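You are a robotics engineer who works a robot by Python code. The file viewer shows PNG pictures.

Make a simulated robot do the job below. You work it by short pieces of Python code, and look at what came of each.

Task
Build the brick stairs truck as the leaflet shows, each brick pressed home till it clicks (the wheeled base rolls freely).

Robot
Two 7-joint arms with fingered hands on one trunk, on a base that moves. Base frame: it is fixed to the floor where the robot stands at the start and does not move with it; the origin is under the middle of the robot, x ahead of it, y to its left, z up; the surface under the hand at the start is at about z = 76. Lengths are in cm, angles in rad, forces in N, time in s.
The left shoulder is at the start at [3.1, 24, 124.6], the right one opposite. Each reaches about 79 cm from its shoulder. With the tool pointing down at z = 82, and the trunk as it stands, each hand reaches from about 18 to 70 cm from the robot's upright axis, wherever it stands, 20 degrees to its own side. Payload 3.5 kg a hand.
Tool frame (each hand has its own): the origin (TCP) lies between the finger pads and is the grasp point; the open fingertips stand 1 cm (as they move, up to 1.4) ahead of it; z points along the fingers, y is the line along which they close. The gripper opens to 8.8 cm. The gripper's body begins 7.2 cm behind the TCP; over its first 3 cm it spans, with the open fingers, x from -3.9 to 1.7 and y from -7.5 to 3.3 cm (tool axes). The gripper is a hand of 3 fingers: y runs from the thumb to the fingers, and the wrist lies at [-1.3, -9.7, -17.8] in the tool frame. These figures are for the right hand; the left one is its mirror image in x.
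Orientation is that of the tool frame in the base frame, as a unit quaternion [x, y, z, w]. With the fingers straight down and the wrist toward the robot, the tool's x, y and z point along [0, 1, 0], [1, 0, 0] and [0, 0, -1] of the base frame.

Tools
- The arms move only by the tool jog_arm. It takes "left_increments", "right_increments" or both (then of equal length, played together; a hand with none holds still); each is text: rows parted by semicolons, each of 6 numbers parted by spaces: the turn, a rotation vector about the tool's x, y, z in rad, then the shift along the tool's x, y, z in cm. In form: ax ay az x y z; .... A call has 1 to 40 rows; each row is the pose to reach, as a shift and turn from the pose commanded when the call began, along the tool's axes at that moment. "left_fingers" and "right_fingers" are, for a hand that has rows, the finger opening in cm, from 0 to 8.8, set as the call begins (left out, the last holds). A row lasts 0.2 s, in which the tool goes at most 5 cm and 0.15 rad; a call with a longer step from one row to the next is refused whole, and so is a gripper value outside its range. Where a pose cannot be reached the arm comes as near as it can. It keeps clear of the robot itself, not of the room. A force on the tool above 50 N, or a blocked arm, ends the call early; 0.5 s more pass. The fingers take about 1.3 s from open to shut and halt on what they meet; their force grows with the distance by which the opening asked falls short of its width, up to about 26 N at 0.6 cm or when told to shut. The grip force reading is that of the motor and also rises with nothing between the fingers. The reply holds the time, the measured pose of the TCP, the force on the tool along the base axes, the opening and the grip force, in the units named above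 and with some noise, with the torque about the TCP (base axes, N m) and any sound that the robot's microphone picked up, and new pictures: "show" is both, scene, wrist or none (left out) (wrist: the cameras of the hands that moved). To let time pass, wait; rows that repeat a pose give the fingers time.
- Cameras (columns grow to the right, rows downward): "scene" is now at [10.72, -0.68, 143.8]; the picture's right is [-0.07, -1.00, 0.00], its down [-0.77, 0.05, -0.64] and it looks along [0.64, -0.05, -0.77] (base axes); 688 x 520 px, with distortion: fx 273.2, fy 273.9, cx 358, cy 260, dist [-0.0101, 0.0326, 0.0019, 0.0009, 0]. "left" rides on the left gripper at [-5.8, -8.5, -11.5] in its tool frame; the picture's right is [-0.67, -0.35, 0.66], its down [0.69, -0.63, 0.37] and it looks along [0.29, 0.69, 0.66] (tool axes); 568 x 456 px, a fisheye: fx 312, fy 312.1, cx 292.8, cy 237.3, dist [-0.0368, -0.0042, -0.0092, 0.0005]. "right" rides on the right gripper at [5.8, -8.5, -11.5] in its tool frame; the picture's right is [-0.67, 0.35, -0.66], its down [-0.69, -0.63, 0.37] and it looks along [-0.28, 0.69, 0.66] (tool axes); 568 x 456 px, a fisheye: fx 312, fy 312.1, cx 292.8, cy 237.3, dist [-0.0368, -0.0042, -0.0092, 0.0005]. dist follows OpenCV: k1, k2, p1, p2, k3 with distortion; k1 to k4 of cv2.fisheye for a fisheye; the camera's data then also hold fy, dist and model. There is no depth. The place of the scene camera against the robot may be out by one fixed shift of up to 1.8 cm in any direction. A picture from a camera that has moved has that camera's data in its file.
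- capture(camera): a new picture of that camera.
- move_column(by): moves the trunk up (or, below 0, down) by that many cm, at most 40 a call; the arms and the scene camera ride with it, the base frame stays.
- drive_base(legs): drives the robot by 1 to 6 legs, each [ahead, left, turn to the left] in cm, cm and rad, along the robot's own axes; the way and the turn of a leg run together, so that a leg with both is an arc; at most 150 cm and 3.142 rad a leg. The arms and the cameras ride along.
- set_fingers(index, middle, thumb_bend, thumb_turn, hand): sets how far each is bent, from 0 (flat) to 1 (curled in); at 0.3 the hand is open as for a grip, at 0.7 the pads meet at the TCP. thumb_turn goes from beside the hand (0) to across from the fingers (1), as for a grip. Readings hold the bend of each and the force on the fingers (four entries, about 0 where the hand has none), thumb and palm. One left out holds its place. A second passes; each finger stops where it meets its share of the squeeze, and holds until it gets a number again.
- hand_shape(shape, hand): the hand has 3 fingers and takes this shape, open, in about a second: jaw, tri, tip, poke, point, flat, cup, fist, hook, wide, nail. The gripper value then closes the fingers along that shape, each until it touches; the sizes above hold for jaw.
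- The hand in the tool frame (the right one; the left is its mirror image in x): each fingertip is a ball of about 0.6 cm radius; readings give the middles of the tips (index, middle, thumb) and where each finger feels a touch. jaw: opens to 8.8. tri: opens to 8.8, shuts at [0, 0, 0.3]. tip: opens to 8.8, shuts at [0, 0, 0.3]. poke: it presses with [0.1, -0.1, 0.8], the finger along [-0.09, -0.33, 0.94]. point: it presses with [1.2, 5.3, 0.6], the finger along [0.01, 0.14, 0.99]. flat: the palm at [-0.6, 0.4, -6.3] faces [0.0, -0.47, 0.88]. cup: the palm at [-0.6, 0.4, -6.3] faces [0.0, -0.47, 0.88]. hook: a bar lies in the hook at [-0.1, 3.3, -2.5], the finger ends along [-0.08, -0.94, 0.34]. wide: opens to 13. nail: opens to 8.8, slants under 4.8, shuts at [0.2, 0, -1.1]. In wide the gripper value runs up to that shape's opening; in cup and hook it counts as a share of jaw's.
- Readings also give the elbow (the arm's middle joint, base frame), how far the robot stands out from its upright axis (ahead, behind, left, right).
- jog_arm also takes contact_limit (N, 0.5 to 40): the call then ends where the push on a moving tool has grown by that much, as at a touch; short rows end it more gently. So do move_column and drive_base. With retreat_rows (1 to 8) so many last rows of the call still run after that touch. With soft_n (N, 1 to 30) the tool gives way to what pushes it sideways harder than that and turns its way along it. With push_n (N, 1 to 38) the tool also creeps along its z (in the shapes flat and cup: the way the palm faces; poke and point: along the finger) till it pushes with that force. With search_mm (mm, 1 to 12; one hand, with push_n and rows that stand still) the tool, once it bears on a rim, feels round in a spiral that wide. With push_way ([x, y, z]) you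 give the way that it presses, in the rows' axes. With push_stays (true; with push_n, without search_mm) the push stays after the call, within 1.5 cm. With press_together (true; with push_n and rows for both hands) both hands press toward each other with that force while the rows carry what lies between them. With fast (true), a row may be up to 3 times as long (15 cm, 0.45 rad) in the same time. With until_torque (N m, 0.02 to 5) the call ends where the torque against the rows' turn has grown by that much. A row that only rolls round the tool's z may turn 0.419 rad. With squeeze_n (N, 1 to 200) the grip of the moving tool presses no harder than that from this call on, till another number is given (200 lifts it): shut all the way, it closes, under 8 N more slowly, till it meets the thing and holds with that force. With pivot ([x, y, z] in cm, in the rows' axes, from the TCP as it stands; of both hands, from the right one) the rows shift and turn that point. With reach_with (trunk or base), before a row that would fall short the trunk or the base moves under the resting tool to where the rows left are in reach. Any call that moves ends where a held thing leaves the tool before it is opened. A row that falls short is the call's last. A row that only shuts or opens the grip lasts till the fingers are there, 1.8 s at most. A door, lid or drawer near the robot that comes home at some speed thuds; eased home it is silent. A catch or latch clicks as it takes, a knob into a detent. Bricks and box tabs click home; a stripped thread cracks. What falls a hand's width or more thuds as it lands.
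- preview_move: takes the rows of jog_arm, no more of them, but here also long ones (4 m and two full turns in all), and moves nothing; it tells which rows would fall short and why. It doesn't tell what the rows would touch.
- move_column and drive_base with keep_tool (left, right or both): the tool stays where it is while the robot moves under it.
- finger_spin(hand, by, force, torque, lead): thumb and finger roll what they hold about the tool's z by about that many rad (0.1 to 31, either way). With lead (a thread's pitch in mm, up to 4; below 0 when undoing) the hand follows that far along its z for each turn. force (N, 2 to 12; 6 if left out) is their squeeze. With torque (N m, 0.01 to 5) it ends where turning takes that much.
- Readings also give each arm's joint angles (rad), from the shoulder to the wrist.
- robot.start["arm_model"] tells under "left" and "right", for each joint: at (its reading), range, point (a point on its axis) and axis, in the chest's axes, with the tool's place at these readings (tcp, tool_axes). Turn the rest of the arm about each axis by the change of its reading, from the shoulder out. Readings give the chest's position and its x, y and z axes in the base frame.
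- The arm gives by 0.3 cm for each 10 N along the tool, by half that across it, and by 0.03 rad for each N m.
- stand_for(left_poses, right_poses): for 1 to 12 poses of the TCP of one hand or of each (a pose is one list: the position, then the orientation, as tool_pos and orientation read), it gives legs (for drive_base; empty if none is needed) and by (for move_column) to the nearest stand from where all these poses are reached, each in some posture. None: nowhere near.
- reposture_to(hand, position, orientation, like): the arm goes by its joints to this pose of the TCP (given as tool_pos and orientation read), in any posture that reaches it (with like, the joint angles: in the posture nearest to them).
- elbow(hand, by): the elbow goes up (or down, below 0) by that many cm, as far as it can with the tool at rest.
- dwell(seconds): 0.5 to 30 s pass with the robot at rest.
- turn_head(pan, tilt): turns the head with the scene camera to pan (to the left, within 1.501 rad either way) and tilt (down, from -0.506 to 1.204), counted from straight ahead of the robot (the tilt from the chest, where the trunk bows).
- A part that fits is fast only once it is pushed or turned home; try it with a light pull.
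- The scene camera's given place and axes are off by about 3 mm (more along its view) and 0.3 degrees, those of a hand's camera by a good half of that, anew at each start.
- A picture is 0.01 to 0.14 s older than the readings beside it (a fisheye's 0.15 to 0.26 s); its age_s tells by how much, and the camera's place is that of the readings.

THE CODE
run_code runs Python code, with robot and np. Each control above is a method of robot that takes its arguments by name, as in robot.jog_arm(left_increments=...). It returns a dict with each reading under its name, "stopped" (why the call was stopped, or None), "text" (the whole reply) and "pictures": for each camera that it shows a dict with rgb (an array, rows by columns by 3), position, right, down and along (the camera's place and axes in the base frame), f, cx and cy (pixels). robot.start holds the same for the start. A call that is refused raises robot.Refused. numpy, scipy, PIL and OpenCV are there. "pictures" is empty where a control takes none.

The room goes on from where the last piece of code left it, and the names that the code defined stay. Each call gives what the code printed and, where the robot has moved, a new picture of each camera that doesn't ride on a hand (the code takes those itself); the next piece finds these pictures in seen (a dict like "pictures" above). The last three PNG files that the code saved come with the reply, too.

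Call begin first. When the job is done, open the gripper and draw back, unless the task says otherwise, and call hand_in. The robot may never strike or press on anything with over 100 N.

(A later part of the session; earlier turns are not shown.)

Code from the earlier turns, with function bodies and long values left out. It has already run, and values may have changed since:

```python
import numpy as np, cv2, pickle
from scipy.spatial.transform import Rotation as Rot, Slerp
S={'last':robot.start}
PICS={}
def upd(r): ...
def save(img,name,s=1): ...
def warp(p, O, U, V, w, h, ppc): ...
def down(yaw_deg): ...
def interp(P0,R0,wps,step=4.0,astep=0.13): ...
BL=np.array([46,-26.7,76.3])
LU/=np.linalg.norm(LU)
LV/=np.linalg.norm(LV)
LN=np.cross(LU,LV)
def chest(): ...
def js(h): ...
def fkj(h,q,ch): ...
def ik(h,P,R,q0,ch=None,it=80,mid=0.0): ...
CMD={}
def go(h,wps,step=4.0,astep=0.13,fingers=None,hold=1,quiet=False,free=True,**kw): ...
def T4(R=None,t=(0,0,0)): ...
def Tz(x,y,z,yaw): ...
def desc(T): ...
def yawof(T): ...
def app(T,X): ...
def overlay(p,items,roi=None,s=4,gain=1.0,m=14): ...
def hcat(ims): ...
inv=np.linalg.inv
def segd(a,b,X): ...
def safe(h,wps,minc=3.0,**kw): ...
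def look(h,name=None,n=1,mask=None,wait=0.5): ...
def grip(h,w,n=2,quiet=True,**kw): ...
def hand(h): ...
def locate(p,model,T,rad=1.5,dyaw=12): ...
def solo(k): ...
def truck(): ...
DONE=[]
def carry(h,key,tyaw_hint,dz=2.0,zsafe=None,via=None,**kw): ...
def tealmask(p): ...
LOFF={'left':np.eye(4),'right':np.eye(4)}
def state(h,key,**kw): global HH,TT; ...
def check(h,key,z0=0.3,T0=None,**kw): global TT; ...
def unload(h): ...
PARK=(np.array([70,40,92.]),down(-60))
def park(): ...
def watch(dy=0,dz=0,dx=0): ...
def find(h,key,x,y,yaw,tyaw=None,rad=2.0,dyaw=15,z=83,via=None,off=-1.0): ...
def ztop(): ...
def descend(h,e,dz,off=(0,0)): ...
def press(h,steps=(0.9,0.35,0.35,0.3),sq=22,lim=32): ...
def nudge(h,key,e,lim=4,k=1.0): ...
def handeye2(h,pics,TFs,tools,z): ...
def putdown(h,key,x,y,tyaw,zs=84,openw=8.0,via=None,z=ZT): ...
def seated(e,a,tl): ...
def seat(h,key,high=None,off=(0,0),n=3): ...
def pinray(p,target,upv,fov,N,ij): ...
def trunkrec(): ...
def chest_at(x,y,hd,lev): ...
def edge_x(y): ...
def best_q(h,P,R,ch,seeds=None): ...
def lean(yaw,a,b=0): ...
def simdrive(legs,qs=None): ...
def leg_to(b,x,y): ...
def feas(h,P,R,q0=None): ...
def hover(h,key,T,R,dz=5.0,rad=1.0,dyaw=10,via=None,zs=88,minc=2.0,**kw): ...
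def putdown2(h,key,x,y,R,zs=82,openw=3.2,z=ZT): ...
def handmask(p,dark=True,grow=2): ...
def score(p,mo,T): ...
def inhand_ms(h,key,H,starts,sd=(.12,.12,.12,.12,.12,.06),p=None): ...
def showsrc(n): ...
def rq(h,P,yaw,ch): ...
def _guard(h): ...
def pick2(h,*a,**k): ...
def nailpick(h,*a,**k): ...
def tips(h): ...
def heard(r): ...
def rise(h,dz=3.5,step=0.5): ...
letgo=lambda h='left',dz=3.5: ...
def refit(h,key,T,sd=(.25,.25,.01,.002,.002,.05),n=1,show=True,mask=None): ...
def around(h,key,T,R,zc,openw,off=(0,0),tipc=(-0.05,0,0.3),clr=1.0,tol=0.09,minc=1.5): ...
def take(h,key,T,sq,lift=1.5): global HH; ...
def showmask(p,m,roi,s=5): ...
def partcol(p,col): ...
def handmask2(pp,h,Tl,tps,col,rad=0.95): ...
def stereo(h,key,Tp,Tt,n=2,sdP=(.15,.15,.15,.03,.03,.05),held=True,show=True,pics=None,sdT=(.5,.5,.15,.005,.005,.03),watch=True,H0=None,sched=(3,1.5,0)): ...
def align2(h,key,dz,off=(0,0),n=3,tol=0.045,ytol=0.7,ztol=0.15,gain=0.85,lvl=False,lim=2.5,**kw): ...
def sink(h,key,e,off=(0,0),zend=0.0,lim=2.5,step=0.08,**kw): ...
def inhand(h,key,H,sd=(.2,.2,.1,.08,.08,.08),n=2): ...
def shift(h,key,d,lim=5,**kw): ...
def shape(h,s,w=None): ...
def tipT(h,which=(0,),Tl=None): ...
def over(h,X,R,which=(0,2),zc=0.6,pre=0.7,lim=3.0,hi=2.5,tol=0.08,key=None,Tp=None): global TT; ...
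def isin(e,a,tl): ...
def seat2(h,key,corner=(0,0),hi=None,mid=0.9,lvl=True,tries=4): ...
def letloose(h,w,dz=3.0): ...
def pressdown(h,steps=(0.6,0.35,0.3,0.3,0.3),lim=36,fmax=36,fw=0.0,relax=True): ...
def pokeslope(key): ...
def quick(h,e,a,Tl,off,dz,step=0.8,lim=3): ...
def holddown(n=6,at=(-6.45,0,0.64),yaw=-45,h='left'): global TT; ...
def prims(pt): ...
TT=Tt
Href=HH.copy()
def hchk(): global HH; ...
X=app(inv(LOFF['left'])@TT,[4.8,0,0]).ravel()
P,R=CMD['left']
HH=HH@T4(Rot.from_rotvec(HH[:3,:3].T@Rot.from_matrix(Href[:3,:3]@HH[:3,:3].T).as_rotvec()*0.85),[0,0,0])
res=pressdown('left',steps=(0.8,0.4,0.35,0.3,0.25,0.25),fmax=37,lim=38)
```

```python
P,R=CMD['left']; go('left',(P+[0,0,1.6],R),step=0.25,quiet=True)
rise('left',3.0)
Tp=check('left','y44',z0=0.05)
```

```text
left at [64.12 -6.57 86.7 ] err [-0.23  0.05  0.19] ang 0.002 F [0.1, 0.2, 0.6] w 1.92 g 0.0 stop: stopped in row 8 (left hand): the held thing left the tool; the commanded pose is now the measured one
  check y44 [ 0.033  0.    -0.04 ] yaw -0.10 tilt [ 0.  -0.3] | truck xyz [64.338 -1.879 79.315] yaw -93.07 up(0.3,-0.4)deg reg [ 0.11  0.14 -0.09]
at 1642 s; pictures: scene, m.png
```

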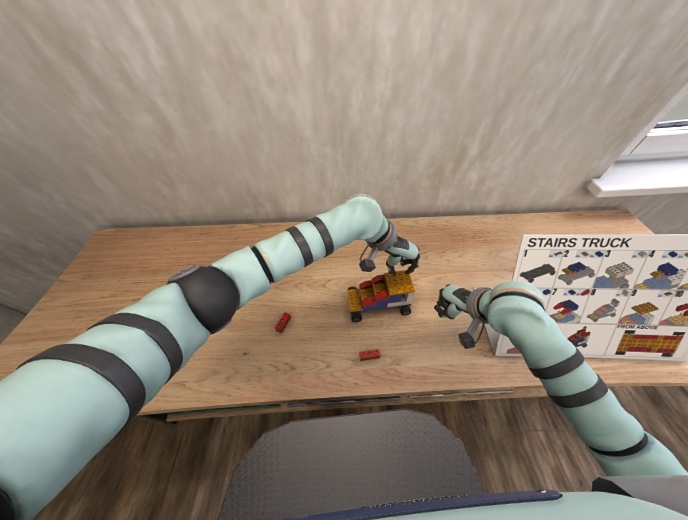

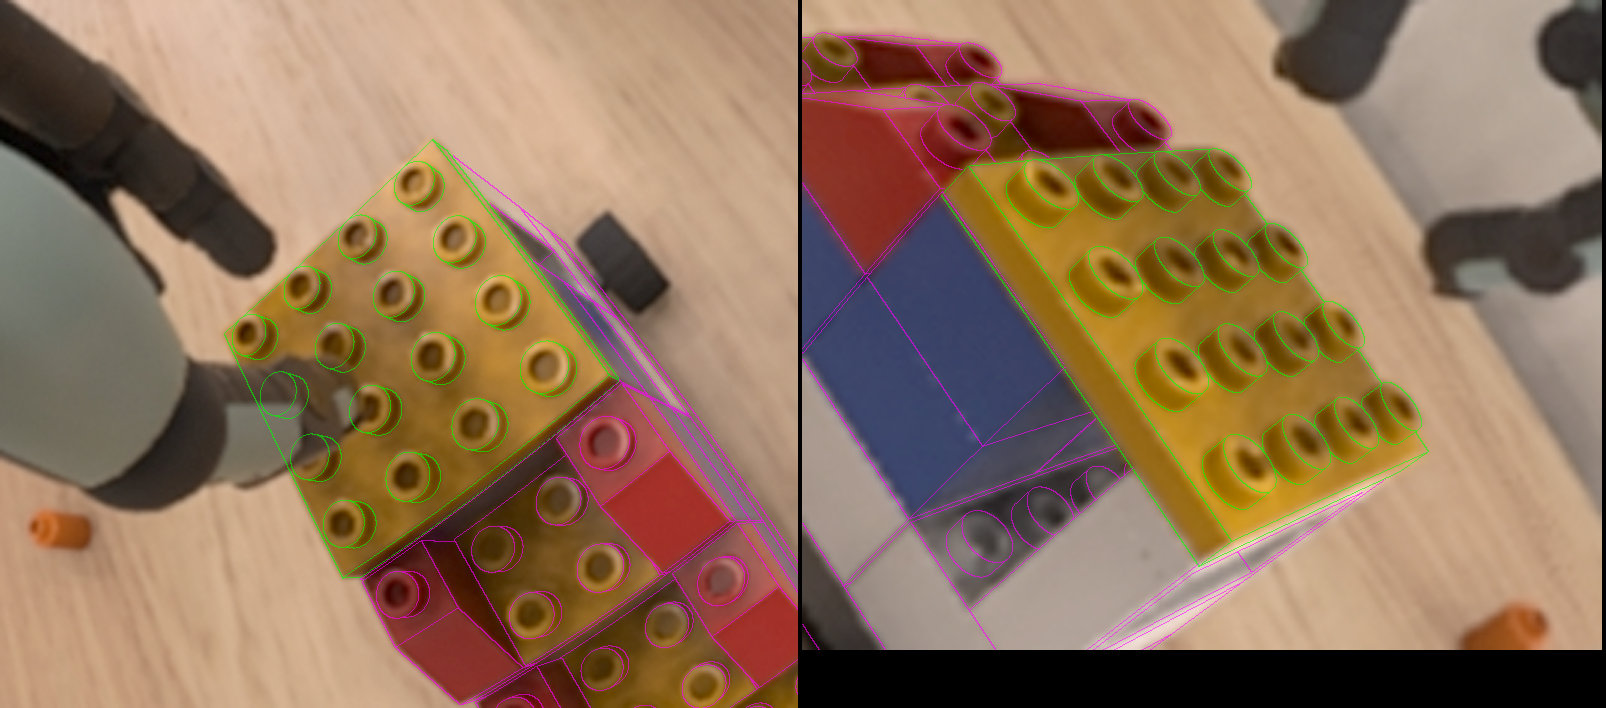

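```python
DONE.append('y44')
P0=CMD['left'][0]
safe('left',[([P0[0],P0[1],92],None),([68,15,92],down(-75))],quiet=True)
upd(robot.hand_shape(shape='fist',hand='left')); safe('left',[PARK],quiet=True)
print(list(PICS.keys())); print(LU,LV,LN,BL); showsrc('warp'); showsrc('lpose')
```

```text
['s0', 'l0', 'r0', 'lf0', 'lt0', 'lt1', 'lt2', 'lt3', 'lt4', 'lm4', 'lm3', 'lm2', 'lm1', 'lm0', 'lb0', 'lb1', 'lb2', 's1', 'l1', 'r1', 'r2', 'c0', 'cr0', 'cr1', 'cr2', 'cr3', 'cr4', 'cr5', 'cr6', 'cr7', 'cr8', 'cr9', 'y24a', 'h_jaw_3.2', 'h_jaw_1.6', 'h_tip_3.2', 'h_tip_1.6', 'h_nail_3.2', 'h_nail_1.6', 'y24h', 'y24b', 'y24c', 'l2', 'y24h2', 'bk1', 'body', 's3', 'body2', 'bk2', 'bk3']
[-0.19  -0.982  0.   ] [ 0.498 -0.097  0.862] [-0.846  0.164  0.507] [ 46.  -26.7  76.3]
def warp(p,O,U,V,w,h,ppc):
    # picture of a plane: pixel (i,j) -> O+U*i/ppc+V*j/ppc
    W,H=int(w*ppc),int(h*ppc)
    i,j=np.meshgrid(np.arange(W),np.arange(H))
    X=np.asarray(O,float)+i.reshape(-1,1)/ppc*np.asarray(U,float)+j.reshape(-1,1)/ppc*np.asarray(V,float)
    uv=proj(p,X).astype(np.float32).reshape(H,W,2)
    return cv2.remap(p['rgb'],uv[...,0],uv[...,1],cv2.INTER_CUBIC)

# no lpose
at 1649 s; pictures: scene
```

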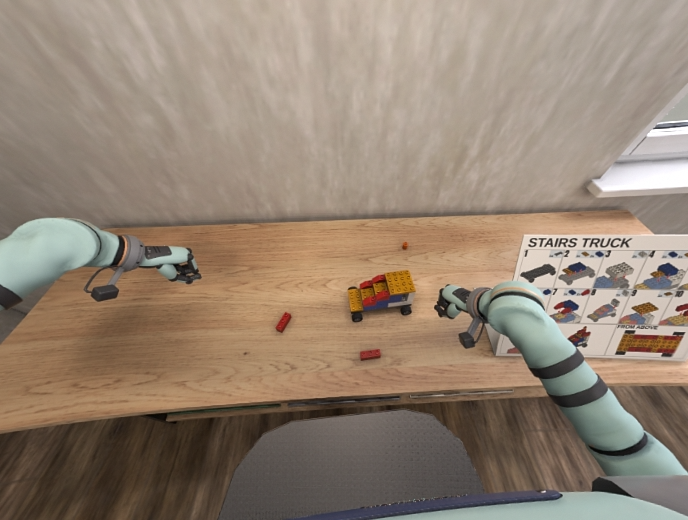

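```python
def lw(k,u0,v1,w,h,ppc): return warp(PICS[k],BL+u0*LU+v1*LV,LU,-LV,w,h,ppc)
save(hcat([lw('lb2',25,11.5,18,11.5,50),lw('lm4',32,20,11,11.5,50)]),'a')
save(hcat([lw('lb1',10,11.5,15,11.5,55),lw('lb0',0,11.5,10,11.5,55)]),'b')
```

```text
at 1649 s; pictures: a.png, b.png
```

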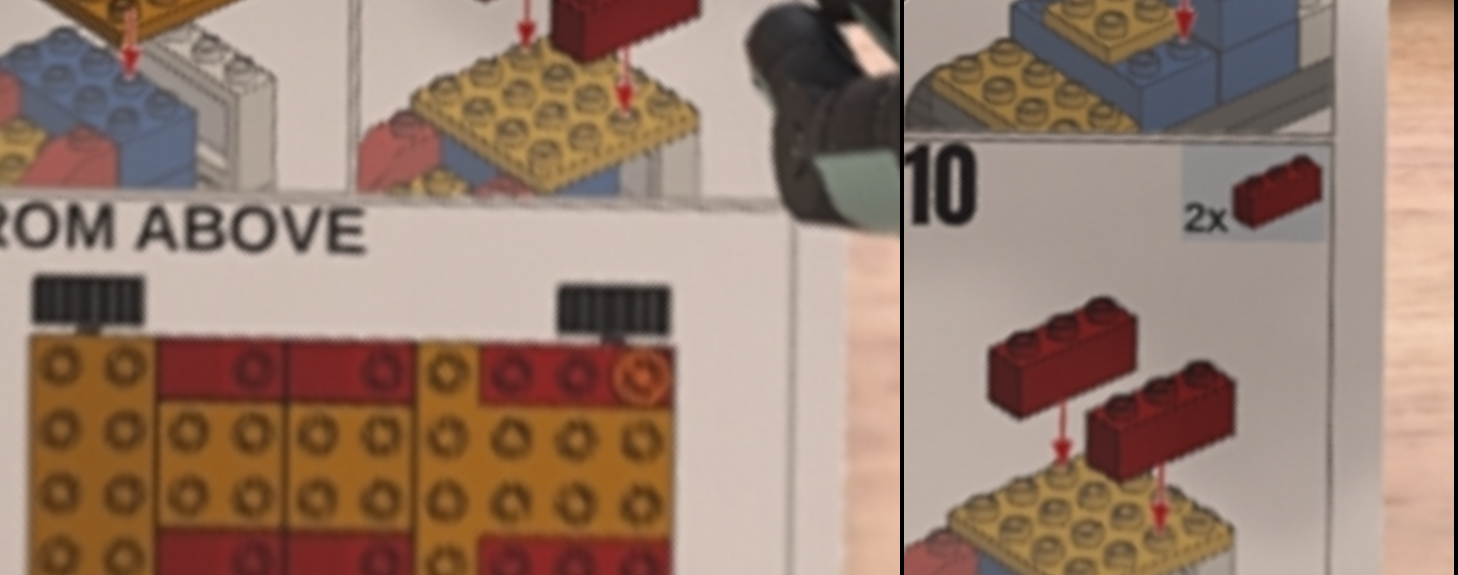

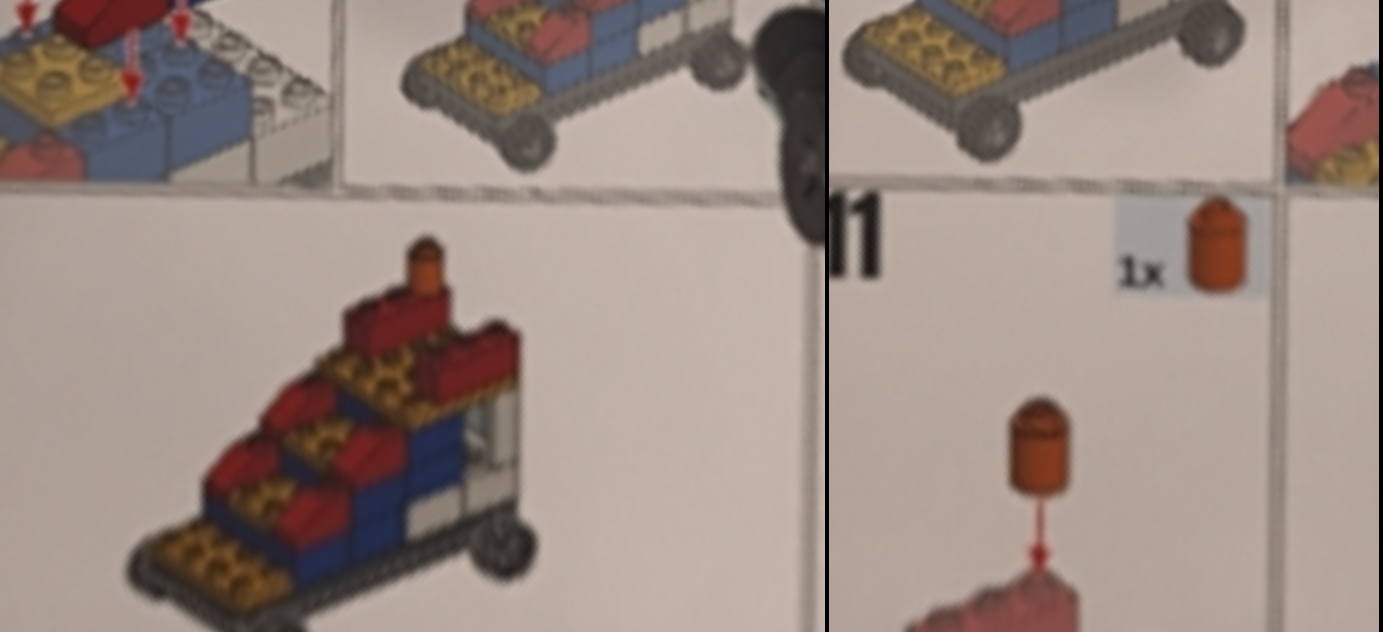

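```python
rise('right',4.0,step=2)
shape('right','jaw',3.2)
print(feas('right',[51,3.3,77.6],down(0)))
safe('right',[([52,0,89],down(0)),([51,3.0,82.5],down(0))],hold=3); js('right')
S['p']=p=look('right',None,2)
T=locate(p,solo('r1'),Tz(51,3.3,76,-90),rad=2.0,dyaw=20); print(desc(T))
save(hcat([p['rgb'],overlay(p,[(solo('r1'),T)],s=3,m=30)]),'f')
```

```text
clear [23.8  9.7 41.1] e 0.0 marg 0.50(j2) elb 1.94 | every row is in reach right fingertips at the last pose, as now bent (
right at [50.98  2.79 82.45] err [-0.02 -0.21 -0.05] ang 0.002 F [-0.1, 0.2, 0.3] w 3.28 g 0.1 stop: None
right q [-0.012, 0.229, -0.742, 2.117, 0.234, -1.67, 1.161] elbow [19.39, -16.01, 93.68]
xyz [50.993  3.804 75.992] yaw -93.42 up(-0.0,-0.0)deg
at 1656 s; pictures: scene, f.png
```

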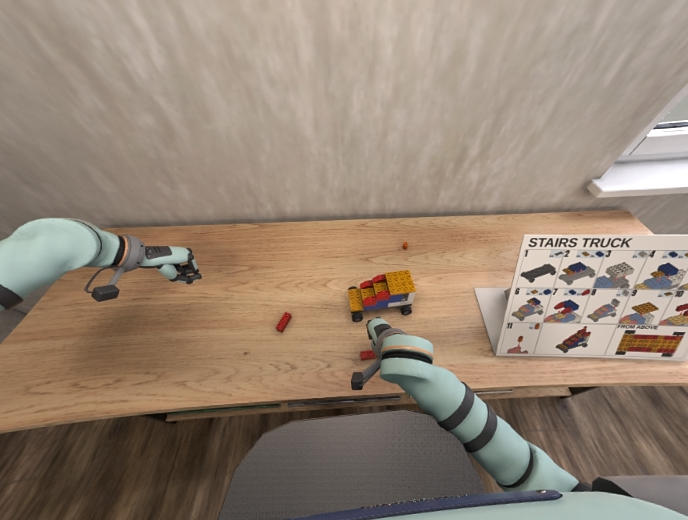

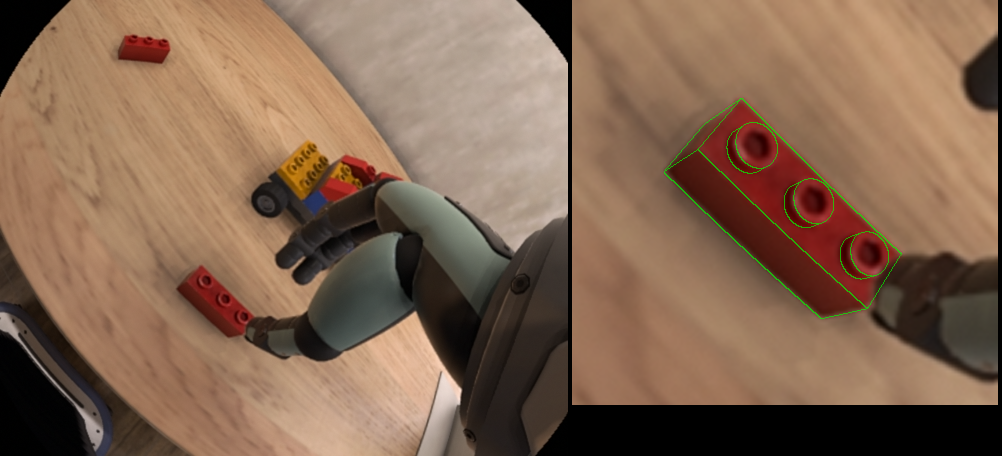

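```python
T=around('right','r1',T,down(yawof(T)+90),1.35,3.0,tipc=(-0.08,0,0.3))
take('right','r1',T,7,lift=2.0)
P0=CMD['right'][0]
safe('right',[([P0[0]+1.5,P0[1],85],None),([55,-2,91],None)],step=2.5)
carry('right','r1',-3,dz=1.8)
LOFF['left']=np.eye(4)
watch(dy=-6,dz=6)
e=state('right','r1',sdP=(.3,.3,.3,.05,.05,.08)); js('right')
```

```text
off by [ 0.08 -0.07 -0.02] tips [[0.56, 2.09, 0.3], [-0.02, -2.08, 0.18]]
right jaw w 1.23 g 7.0 tips [[0.53, 1.09, 0.36], [-0.96, 0.95, 0.34], [-0.02, -1.29, 0.23]] bend [0.66, 0.66, 0.64, 1.0] ff [3.8, 2.8, 0.1, 0.1, 6.6, 0.0] F [-0.1, 0.1, 0.0]
   touch [[0.48, 0.72, 0.26], [-0.92, 0.59, 0.24], [-0.01, -0.86, 0.22]] pos [50.87  3.78 77.74]
right jaw w 1.1 g 6.7 tips [[0.53, 1.09, 0.36], [-0.96, 0.95, 0.34], [0.01, -1.29, 0.29]] bend [0.66, 0.66, 0.64, 1.0] ff [3.6, 2.8, 0.1, 0.0, 6.3, 0.0] F [-0.8, -0.5, 0.3]
  in hand [-0.15 -0.04  1.62] expected [-0.01  0.12  1.75] rot [-2.  -0.4  3.9]
right at [54.94 -2.06 91.16] err [-0.06 -0.06  0.16] ang 0.002 F [0.2, 0.0, -1.0] w 1.09 g 7.0 stop: None
right at [61.78 -7.33 89.09] err [ 0.   -0.07 -0.02] ang 0.002 F [0.1, -0.6, -0.6] w 1.1 g 6.9 stop: None
right jaw w 1.1 g 6.9 tips [[0.53, 1.09, 0.36], [-1.0, 1.06, 0.3], [-0.02, -1.3, 0.24]] bend [0.65, 0.66, 0.64, 1.0] ff [3.3, 2.9, 0.0, 0.0, 6.2, 0.0] F [0.1, -0.6, -0.6]
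  now [ 0.192 -0.111  1.835] yaw 0.36 tilt [0.6 2.9] | H [-0.15 -0.07  1.62] | truck [64.4  -1.82 79.26] -93.3 reg [0.1  0.03 0.  ] F [-0.1, -0.45, -0.25]
right q [0.29, 0.36, -0.374, 2.018, 0.777, -1.813, 1.018] elbow [28.62, -21.29, 96.45]
at 1671 s; pictures: scene, f.png, h.png, m.png
```

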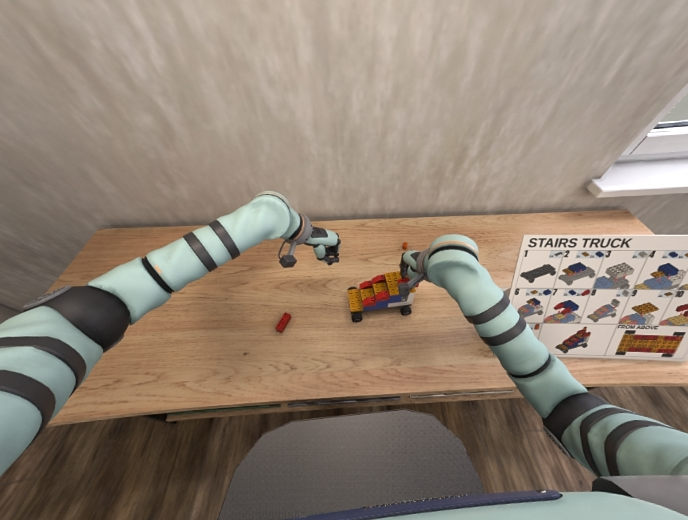

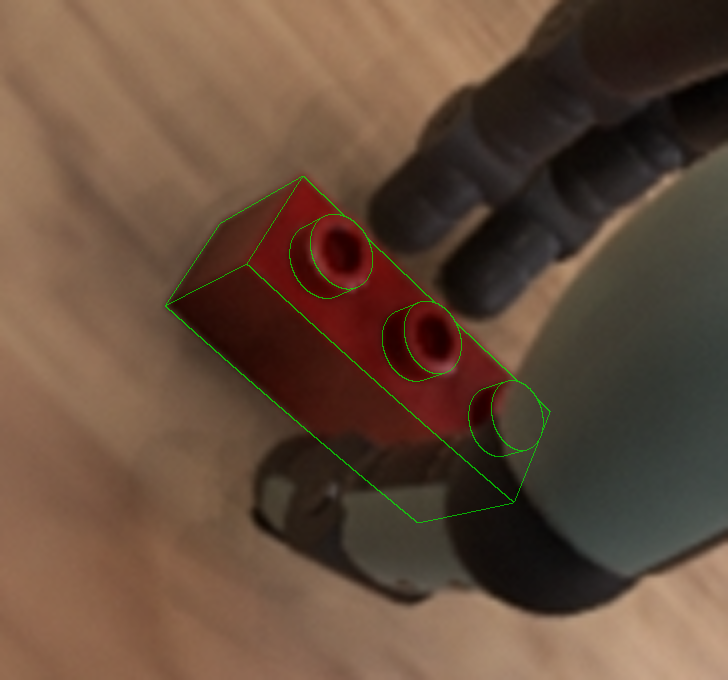

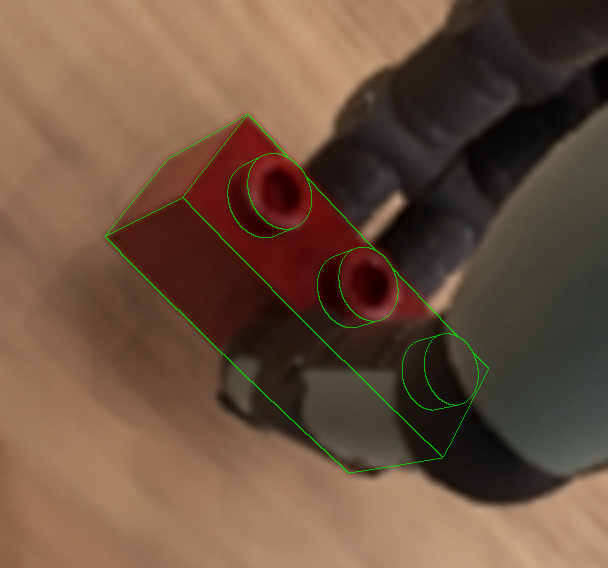

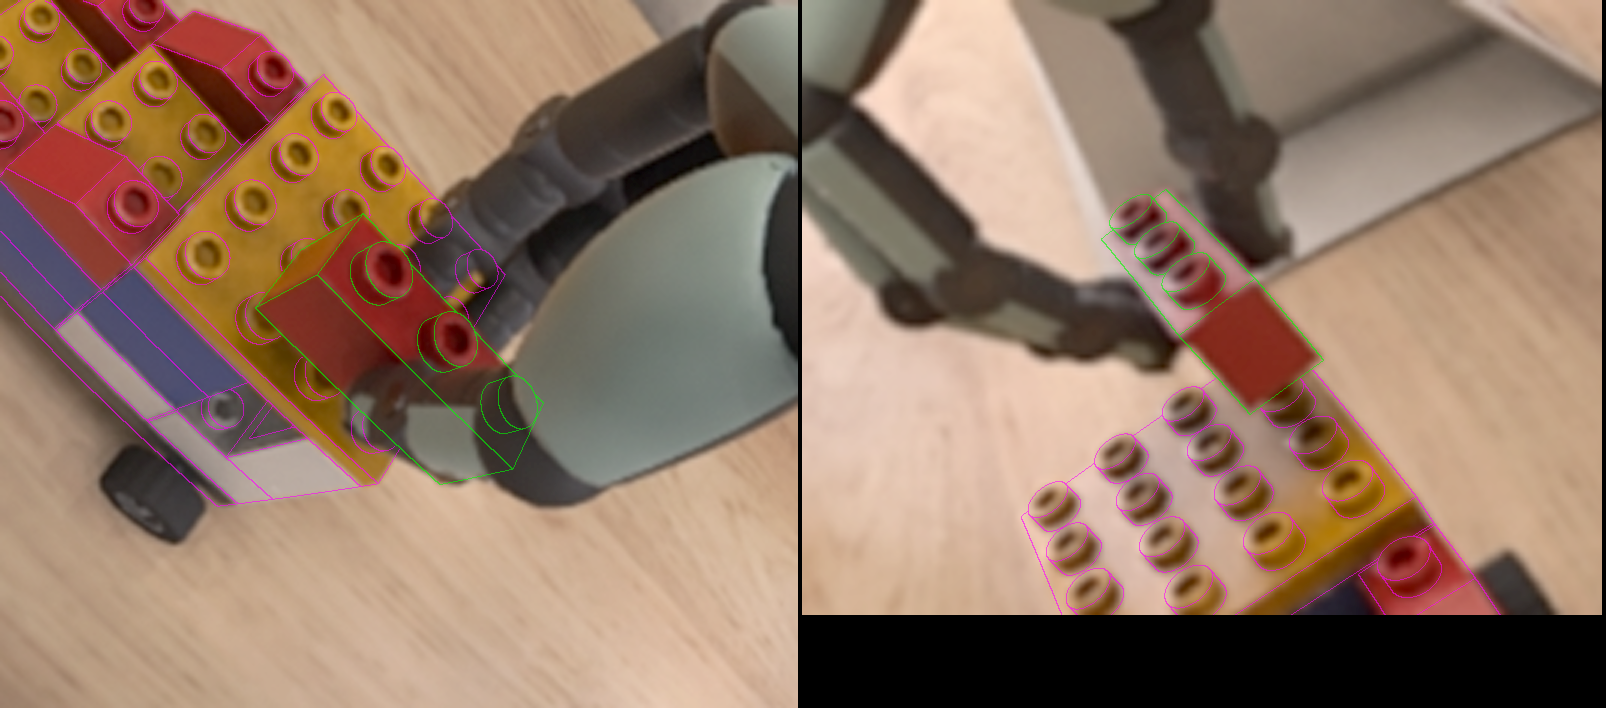

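```python
ok=seat2('right','r1',corner=(0,0),mid=1.0); print(ok)
if ok:
    grip('right',0,n=2,squeeze_n=16)
    res=pressdown('right',steps=(0.4,0.25,0.2,0.2,0.15),fmax=14,lim=18); print(res)
    letloose('right',3.0,dz=3.2); Tp=check('right','r1',z0=0.05 if res else 0.25)
```

```text
now [ 0.188 -0.125  1.841] yaw 0.24 tilt [0.6 3.1] | H [-0.14 -0.08  1.61] | truck [64.41 -1.83 79.25] -93.3 reg [-0.    0.01  0.01] F [0.02, 0.41, -0.21]
  now [-0.082 -0.147  1.003] yaw 1.83 tilt [1.5 2.8] | H [-0.07 -0.11  1.59] | truck [64.57 -1.78 79.28] -93.3 reg [-0.16 -0.05 -0.03] F [0.15, 0.07, -0.12]
  now [-0.072 -0.147  0.997] yaw 1.83 tilt [1.5 2.9] | H [-0.07 -0.12  1.59] | truck [64.56 -1.77 79.28] -93.3 reg [-0.  0.  0.] F [0.25, 0.25, 0.0]
  now [-0.063  0.015  0.815] yaw -2.06 tilt [1.2 2.4] | H [-0.06 -0.15  1.56] | truck [64.48 -1.8  79.21] -93.2 reg [0.09 0.03 0.06] F [-0.07, -0.24, 0.32]
  now [0.097 0.02  0.726] yaw -2.55 tilt [-1.4  0.5] | H [-0.11 -0.15  1.55] | truck [64.42 -1.79 79.22] -93.2 reg [ 0.05 -0.03 -0.01] F [-0.04, -0.32, 0.4]
  now [-0.011  0.089  0.675] yaw 2.05 tilt [-1.5 -1.4] | H [-0.18 -0.1   1.58] | truck [64.42 -1.86 79.19] -93.2 reg [0.01 0.08 0.03] F [-0.2, 0.13, 0.04]
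right at [61.98 -7.12 87.44] err [0.13 0.04 0.14] ang 0.004 F [0.1, -0.2, 2.6] w 1.2 g 6.6 stop: stopped in row 8 (right hand): the force on the tool changed by as much as was asked; the commanded pose now lies on the row's line, as far along as the tool got
  now [0.005 0.085 0.378] yaw 2.16 tilt [-0.7 -0.5] | H [-0.15 -0.09  1.57] | truck [64.53 -1.84 79.16] -93.3 reg [-0.09  0.03  0.03] F [0.17, -0.56, 1.84]
  now [0.001 0.077 0.384] yaw 1.87 tilt [-0.8 -1.4] | H [-0.15 -0.06  1.57] | truck [64.5  -1.76 79.24] -93.3 reg [-0.02 -0.07 -0.04] F [1.47, 0.01, 1.54]
  now [0.008 0.03  0.344] yaw 1.02 tilt [-0.4 -0.9] | H [-0.15 -0.03  1.58] | truck [64.38 -1.88 79.26] -93.3 reg [ 0.11  0.05 -0.  ] F [1.37, -0.1, 0.76]
True
  press 0.4 z 87.44 F [2.0, 0.1, 6.6] tips [[0.65, 1.08, 0.27], [0.02, -1.15, 0.21]] None None
  press 0.25 z 87.27 F [2.0, -0.2, 8.7] tips [[0.65, 1.08, 0.27], [0.02, -1.15, 0.21]] None None
  press 0.2 z 87.27 F [1.1, -0.4, 11.4] tips [[0.65, 1.08, 0.27], [0.02, -1.15, 0.21]] None None
  press 0.2 z 87.31 F [1.6, 0.2, 14.6] tips [[0.65, 1.08, 0.27], [0.02, -1.15, 0.21]] None None
None
  check r1 [0.026 0.025 0.199] yaw 0.54 tilt [-5.3 -0.8] | truck xyz [64.467 -1.789 79.26 ] yaw -93.18 up(-0.1,0.1)deg reg [-0.07 -0.01 -0.06]
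at 1694 s; pictures: scene, m.png
```

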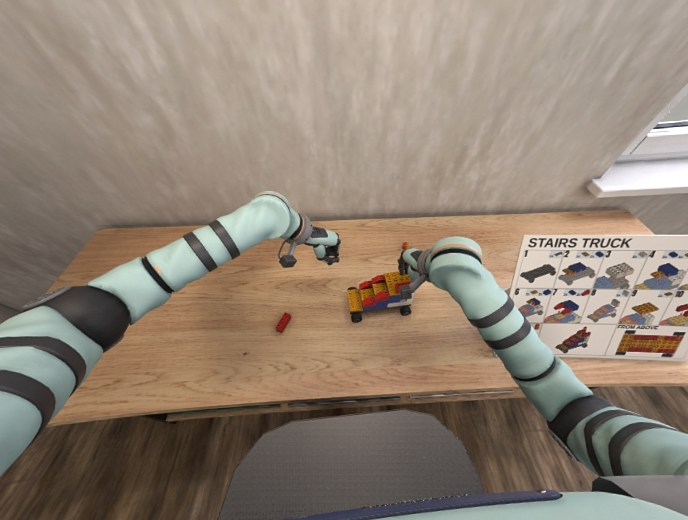

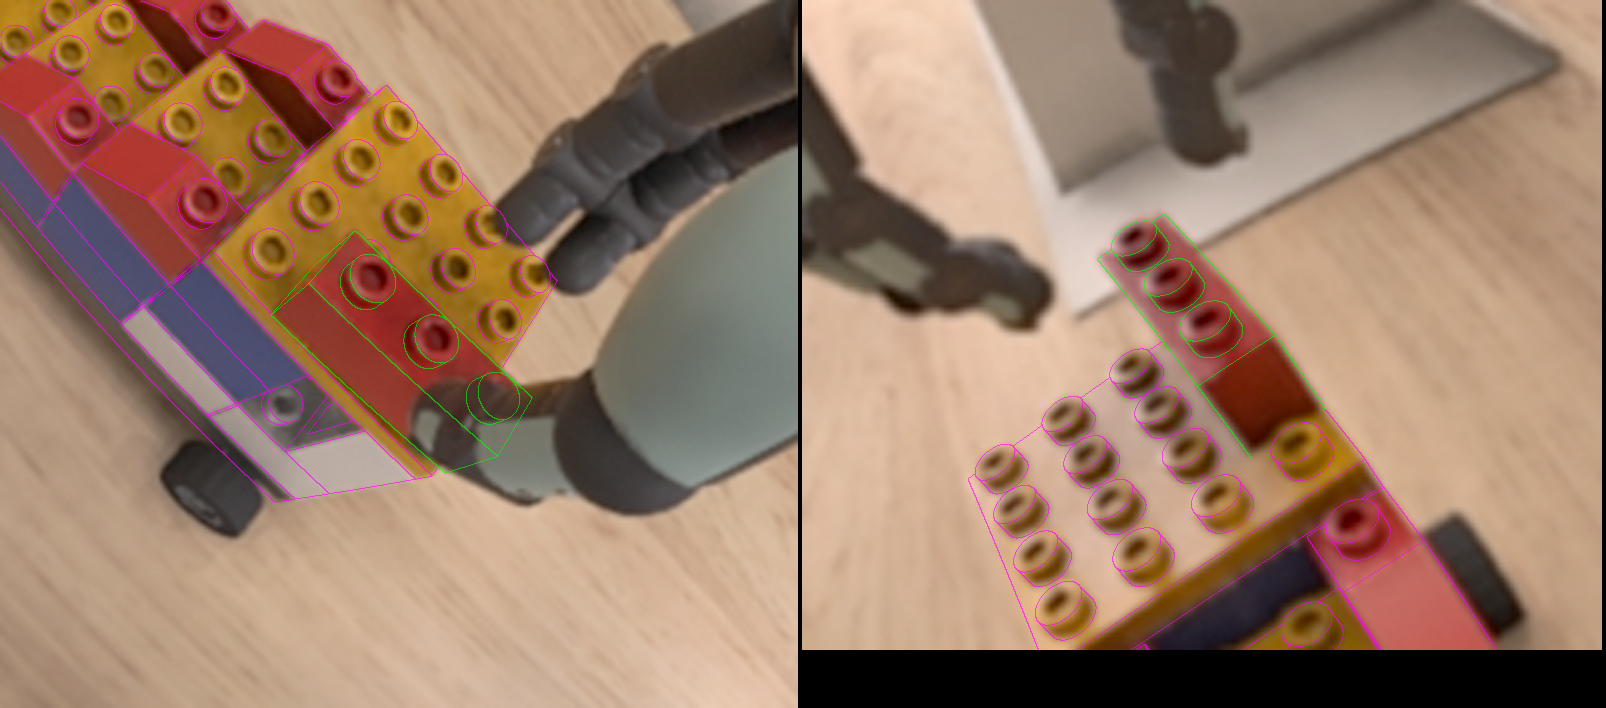

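```python
holddown(6)
shape('right','poke')
over('right',(6.4,-2.42,6.4+0.28+1.92+0.31),down(yawof(TT)+90),which=(0,),key='r1')
res=pressdown('right',steps=(0.45,0.25,0.2,0.2,0.2),fmax=17,fw=0.1); print(res)
rise('right',3.0)
Tp=check('right','r1',z0=0.05 if res else 0.2)
```

```text
left at [64.92  4.99 80.67] err [-0.01  0.12  0.4 ] ang 0.005 F [-0.5, -0.1, 0.2] w 0.0 g 0.1 stop: stopped in row 12 (left hand): the force on the tool changed by as much as was asked; the commanded pose now lies on the row's line, as far along as the tool got
  tips at [[-6.68, -0.06, 1.1]] aim [-6.45  0.    1.24]
  push 6 moved [ 0.04 -0.04 -0.03] F [1.1, -0.2, 5.8] M [-0.02, 0.02, 0.0] w 0.0
   >> stops so far: 1 []
right at [61.74 -8.35 89.08] err [ 0.04 -0.04  0.83] ang 0.006 F [-0.9, -0.2, 1.8] w 0.0 g 0.0 stop: stopped in row 10 (right hand): the force on the tool changed by as much as was asked; the commanded pose now lies on the row's line, as far along as the tool got
  tips at [[6.42, -2.38, 9.61]] aim [ 6.4  -2.42  9.51]
  press 0.45 z 88.89 F [0.0, 0.5, 4.7] tips [[0.15, 0.12, 0.25], [0.49, -0.14, -3.38]] None None
  press 0.25 z 88.63 F [0.8, 3.4, 10.5] tips [[0.2, -0.24, 0.22], [0.49, -0.14, -3.38]] None None
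  press 0.2 z 88.72 F [0.8, 2.2, 12.6] tips [[0.27, -0.08, 0.23], [0.47, -0.29, -3.43]] None None
  press 0.2 z 88.67 F [0.9, 3.0, 18.6] tips [[0.27, -0.08, 0.23], [0.47, -0.29, -3.43]] click None
click
  check r1 [-0.001  0.015  0.006] yaw 0.12 tilt [ 0.1 -0.8] | truck xyz [64.384 -1.357 79.287] yaw -92.14 up(-0.1,0.0)deg reg [-0.06 -0.07  0.16]
at 1720 s; pictures: scene, m.png
```

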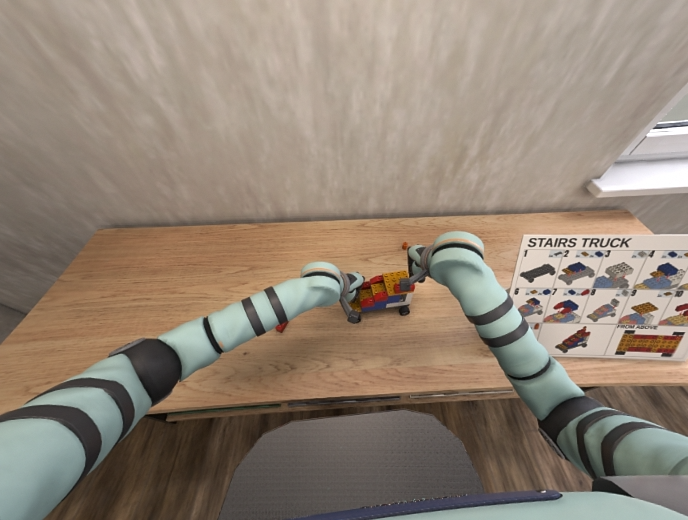

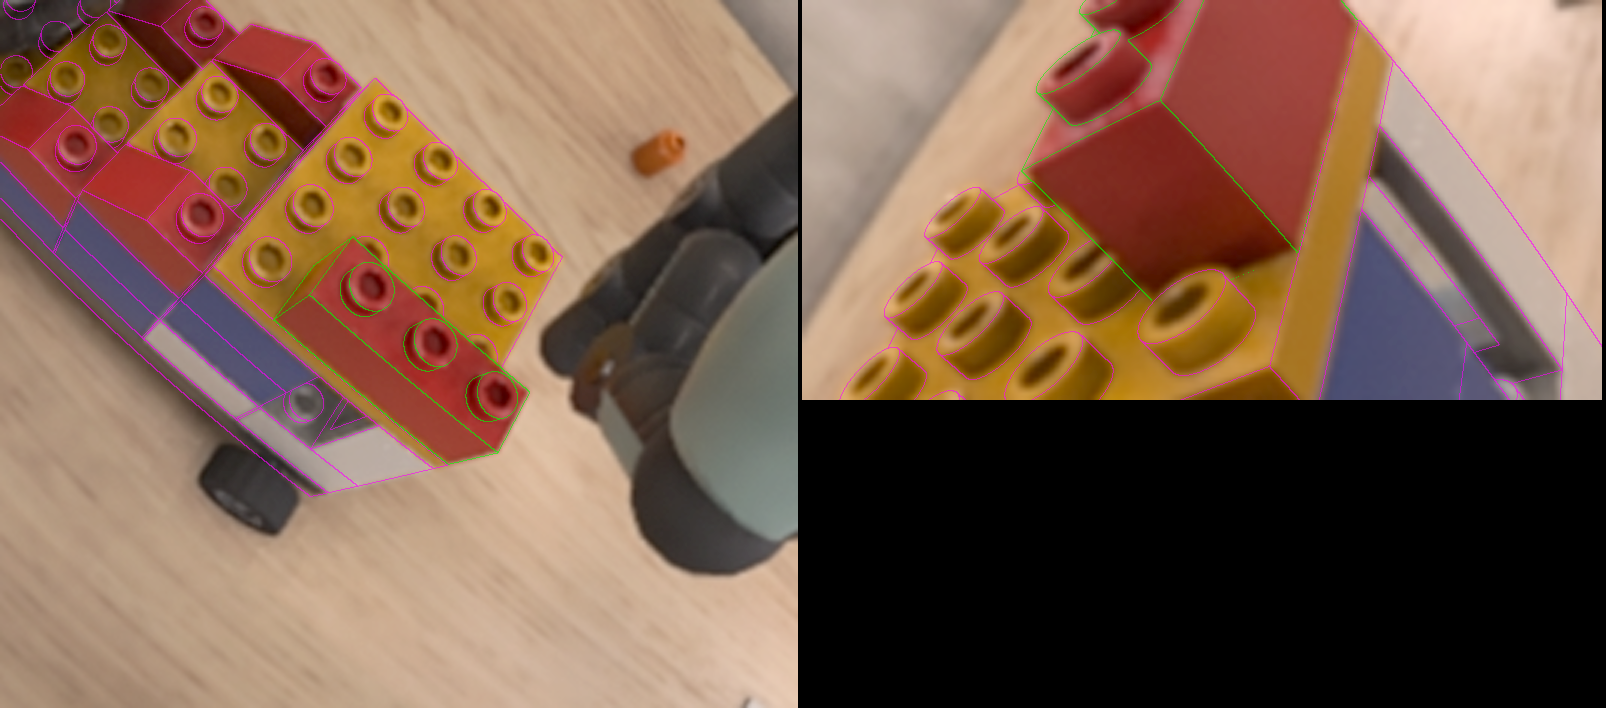

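```python
DONE.append('r1')
rise('left',4.0); P0=CMD['left'][0]
safe('left',[(P0+[0,6,5],None)],quiet=True)
upd(robot.hand_shape(shape='fist',hand='left')); safe('left',[([70,44,93],down(-60))],quiet=True)
def tclear(h,P,R):
    q=np.array(S['last'][h+'_joint angles'])
    for P_,R_ in interp(*CMD[h],[(np.array(P,float),R)],5,0.2): q,e,pts,m=ik(h,P_,R_,q,it=25)
    t,Rt,pts,J=fkj(h,q,chest()); sg=1 if h=='right' else -1; tl=lambda v: t+Rt@(np.array(v)*[sg,1,1])
    X=np.vstack([app(TT,pr[3]) for pt in truck() for pr in prims(pt)[:1]])
    segs=[(pts[3],pts[4],6.5),(pts[4],pts[5],5.5),(pts[5],tl([-1,-2,-9]),5.0),(tl([5.8,-8.5,-11.5]),tl([0,-5,-12]),3.0)]
    return [round(float(segd(a,b,X)-r),1) for a,b,r in segs]
shape('right','jaw',3.2)
print(feas('right',[64,23,77.6],down(55)),tclear('right',[64,23,77.6],down(55)))
P0=CMD['right'][0]
safe('right',[([P0[0],P0[1],93],None),([63,16,92],down(45)),([63.6,22.5,83],down(55))],hold=3); js('right')
S['p']=p=look('right',None,2)
T=locate(p,solo('r2'),Tz(64,23,76,-35),rad=2.0,dyaw=25); print(desc(T))
save(hcat([p['rgb'],overlay(p,[(solo('r2'),T)],s=3,m=30)]),'f')
```

```text
clear [19.8 13.9 32.7] e 0.0 marg 0.35(j2) elb 1.02 | every row is in reach right fingertips at the last pose, as now bent ( [10.9, 9.8, 10.3, 12.6]
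right at [63.83 22.64 82.82] err [ 0.23  0.14 -0.18] ang 0.010 F [0.3, -0.3, 0.9] w 3.21 g 0.0 stop: None
right q [0.833, 0.061, -1.011, 1.262, 0.927, -1.101, 0.391] elbow [42.71, -9.48, 102.85]
xyz [63.56  23.498 75.997] yaw -33.61 up(-0.0,-0.0)deg
at 1735 s; pictures: scene, f.png
```

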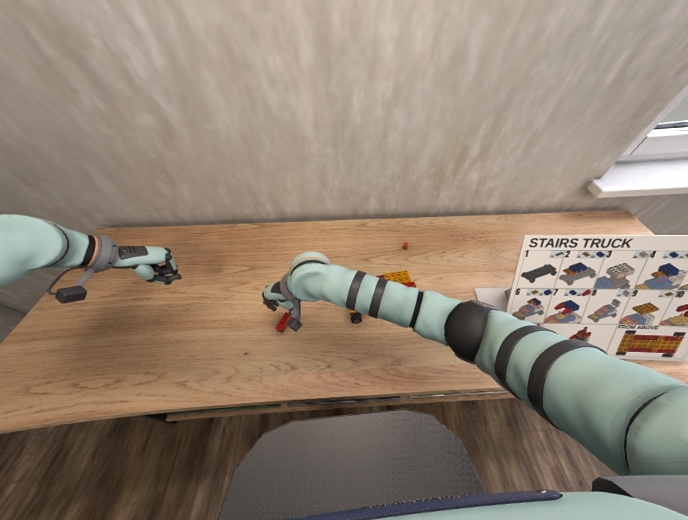

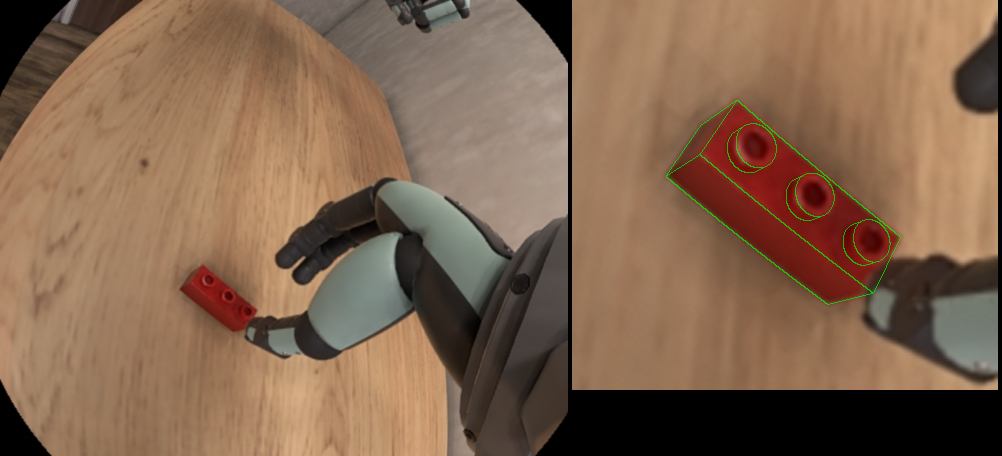

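```python
T=around('right','r2',T,down(yawof(T)+90),1.35,3.0,tipc=(-0.08,0,0.3))
take('right','r2',T,7,lift=2.0)
P0=CMD['right'][0]
safe('right',[([P0[0],P0[1],84],None),([65,14,92],down(25)),([66,0,92.5],down(-2))],step=3,astep=0.1)
carry('right','r2',-3,dz=1.8); js('right')
safe('left',[PARK],quiet=True); watch(dy=-6,dz=6)
e=state('right','r2',sdP=(.3,.3,.3,.05,.05,.08))
ok=seat2('right','r2',corner=(0,0),mid=1.0); print(ok)
```

```text
off by [-0.07 -0.05  0.04] tips [[0.44, 2.02, 0.37], [0.04, -2.16, 0.31]]
right jaw w 1.17 g 6.8 tips [[0.46, 1.17, 0.38], [-0.91, 1.15, 0.3], [-0.01, -1.34, 0.2]] bend [0.65, 0.65, 0.64, 1.0] ff [4.3, 2.5, 0.1, 0.0, 6.6, 0.0] F [-0.7, 0.6, -0.6]
   touch [[0.52, 0.68, 0.31], [-0.9, 0.69, 0.24], [0.0, -0.81, 0.25]] pos [63.62 23.76 77.57]
right jaw w 1.14 g 7.4 tips [[0.46, 1.17, 0.38], [-0.86, 1.1, 0.28], [-0.01, -1.34, 0.2]] bend [0.66, 0.65, 0.64, 1.0] ff [4.4, 2.3, 0.0, 0.0, 6.7, 0.0] F [0.5, -0.5, -0.3]
  in hand [-0.04 -0.05  1.63] expected [-0.03 -0.18  1.58] rot [0.5 0.4 0.5]
right at [66.09  0.07 92.44] err [ 0.09  0.07 -0.06] ang 0.003 F [-0.3, 0.0, -0.5] w 1.2 g 6.7 stop: None
right at [66.78 -6.98 89.04] err [ 0.18 -0.   -0.08] ang 0.004 F [0.2, -0.5, 0.3] w 1.2 g 7.5 stop: None
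right jaw w 1.2 g 7.5 tips [[0.46, 1.17, 0.38], [-0.86, 1.1, 0.28], [-0.01, -1.34, 0.2]] bend [0.66, 0.65, 0.64, 1.0] ff [4.2, 2.3, 0.0, 0.1, 6.4, 0.0] F [0.2, -0.5, 0.3]
right q [0.522, 0.552, -0.613, 1.859, 0.787, -1.642, 1.243] elbow [34.62, -25.6, 101.33]
  now [0.044 0.019 1.978] yaw -0.42 tilt [-0.7  0.9] | H [-0.   -0.18  1.5 ] | truck [64.28 -1.34 79.24] -92.2 reg [ 0.01 -0.06 -0.12] F [-0.19, 0.18, -0.05]
  now [0.048 0.026 1.98 ] yaw -0.40 tilt [-0.8  0.7] | H [-0.   -0.18  1.49] | truck [64.27 -1.34 79.24] -92.2 reg [-0.    0.01  0.  ] F [-0.09, -0.13, -0.42]
  now [0.037 0.093 1.037] yaw 0.83 tilt [-0.6 -0.5] | H [-0.03 -0.18  1.5 ] | truck [64.27 -1.25 79.21] -92.3 reg [-0.   -0.08  0.03] F [0.32, 0.36, -0.16]
  now [0.047 0.091 1.032] yaw 0.84 tilt [-0.6 -0.5] | H [-0.03 -0.18  1.5 ] | truck [64.28 -1.24 79.21] -92.3 reg [-0.01 -0.01 -0.  ] F [0.02, 0.33, -0.06]
  now [-0.12  -0.023  0.71 ] yaw -0.03 tilt [-0.7 -0.5] | H [-0.03 -0.18  1.5 ] | truck [64.28 -1.36 79.27] -92.2 reg [ 0.01  0.11 -0.06] F [0.11, 0.21, -0.08]
  now [-0.115 -0.013  0.703] yaw 0.04 tilt [-0.7 -0.5] | H [-0.03 -0.18  1.51] | truck [64.28 -1.39 79.28] -92.2 reg [-0.01  0.03 -0.01] F [0.23, -0.2, -0.11]
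  now [-0.015 -0.032  0.748] yaw 0.11 tilt [-0.6 -0.6] | H [-0.03 -0.18  1.5 ] | truck [64.32 -1.41 79.2 ] -92.3 reg [-0.04  0.03  0.08] F [-0.49, -0.19, 0.21]
right at [66.64 -7.03 87.42] err [0.05 0.04 0.23] ang 0.003 F [0.3, 0.2, 2.5] w 1.34 g 6.6 stop: stopped in row 9 (right hand): the force on the tool changed by as much as was asked; the commanded pose now lies on the row's line, as far along as the tool got
  now [-0.001 -0.015  0.348] yaw 0.47 tilt [-0.3  0.7] | H [-0.04 -0.18  1.44] | truck [64.33 -1.34 79.29] -92.3 reg [-0.01 -0.04 -0.09] F [-0.26, 0.25, 1.84]
True
at 1762 s; pictures: scene, f.png, h.png, m.png
```

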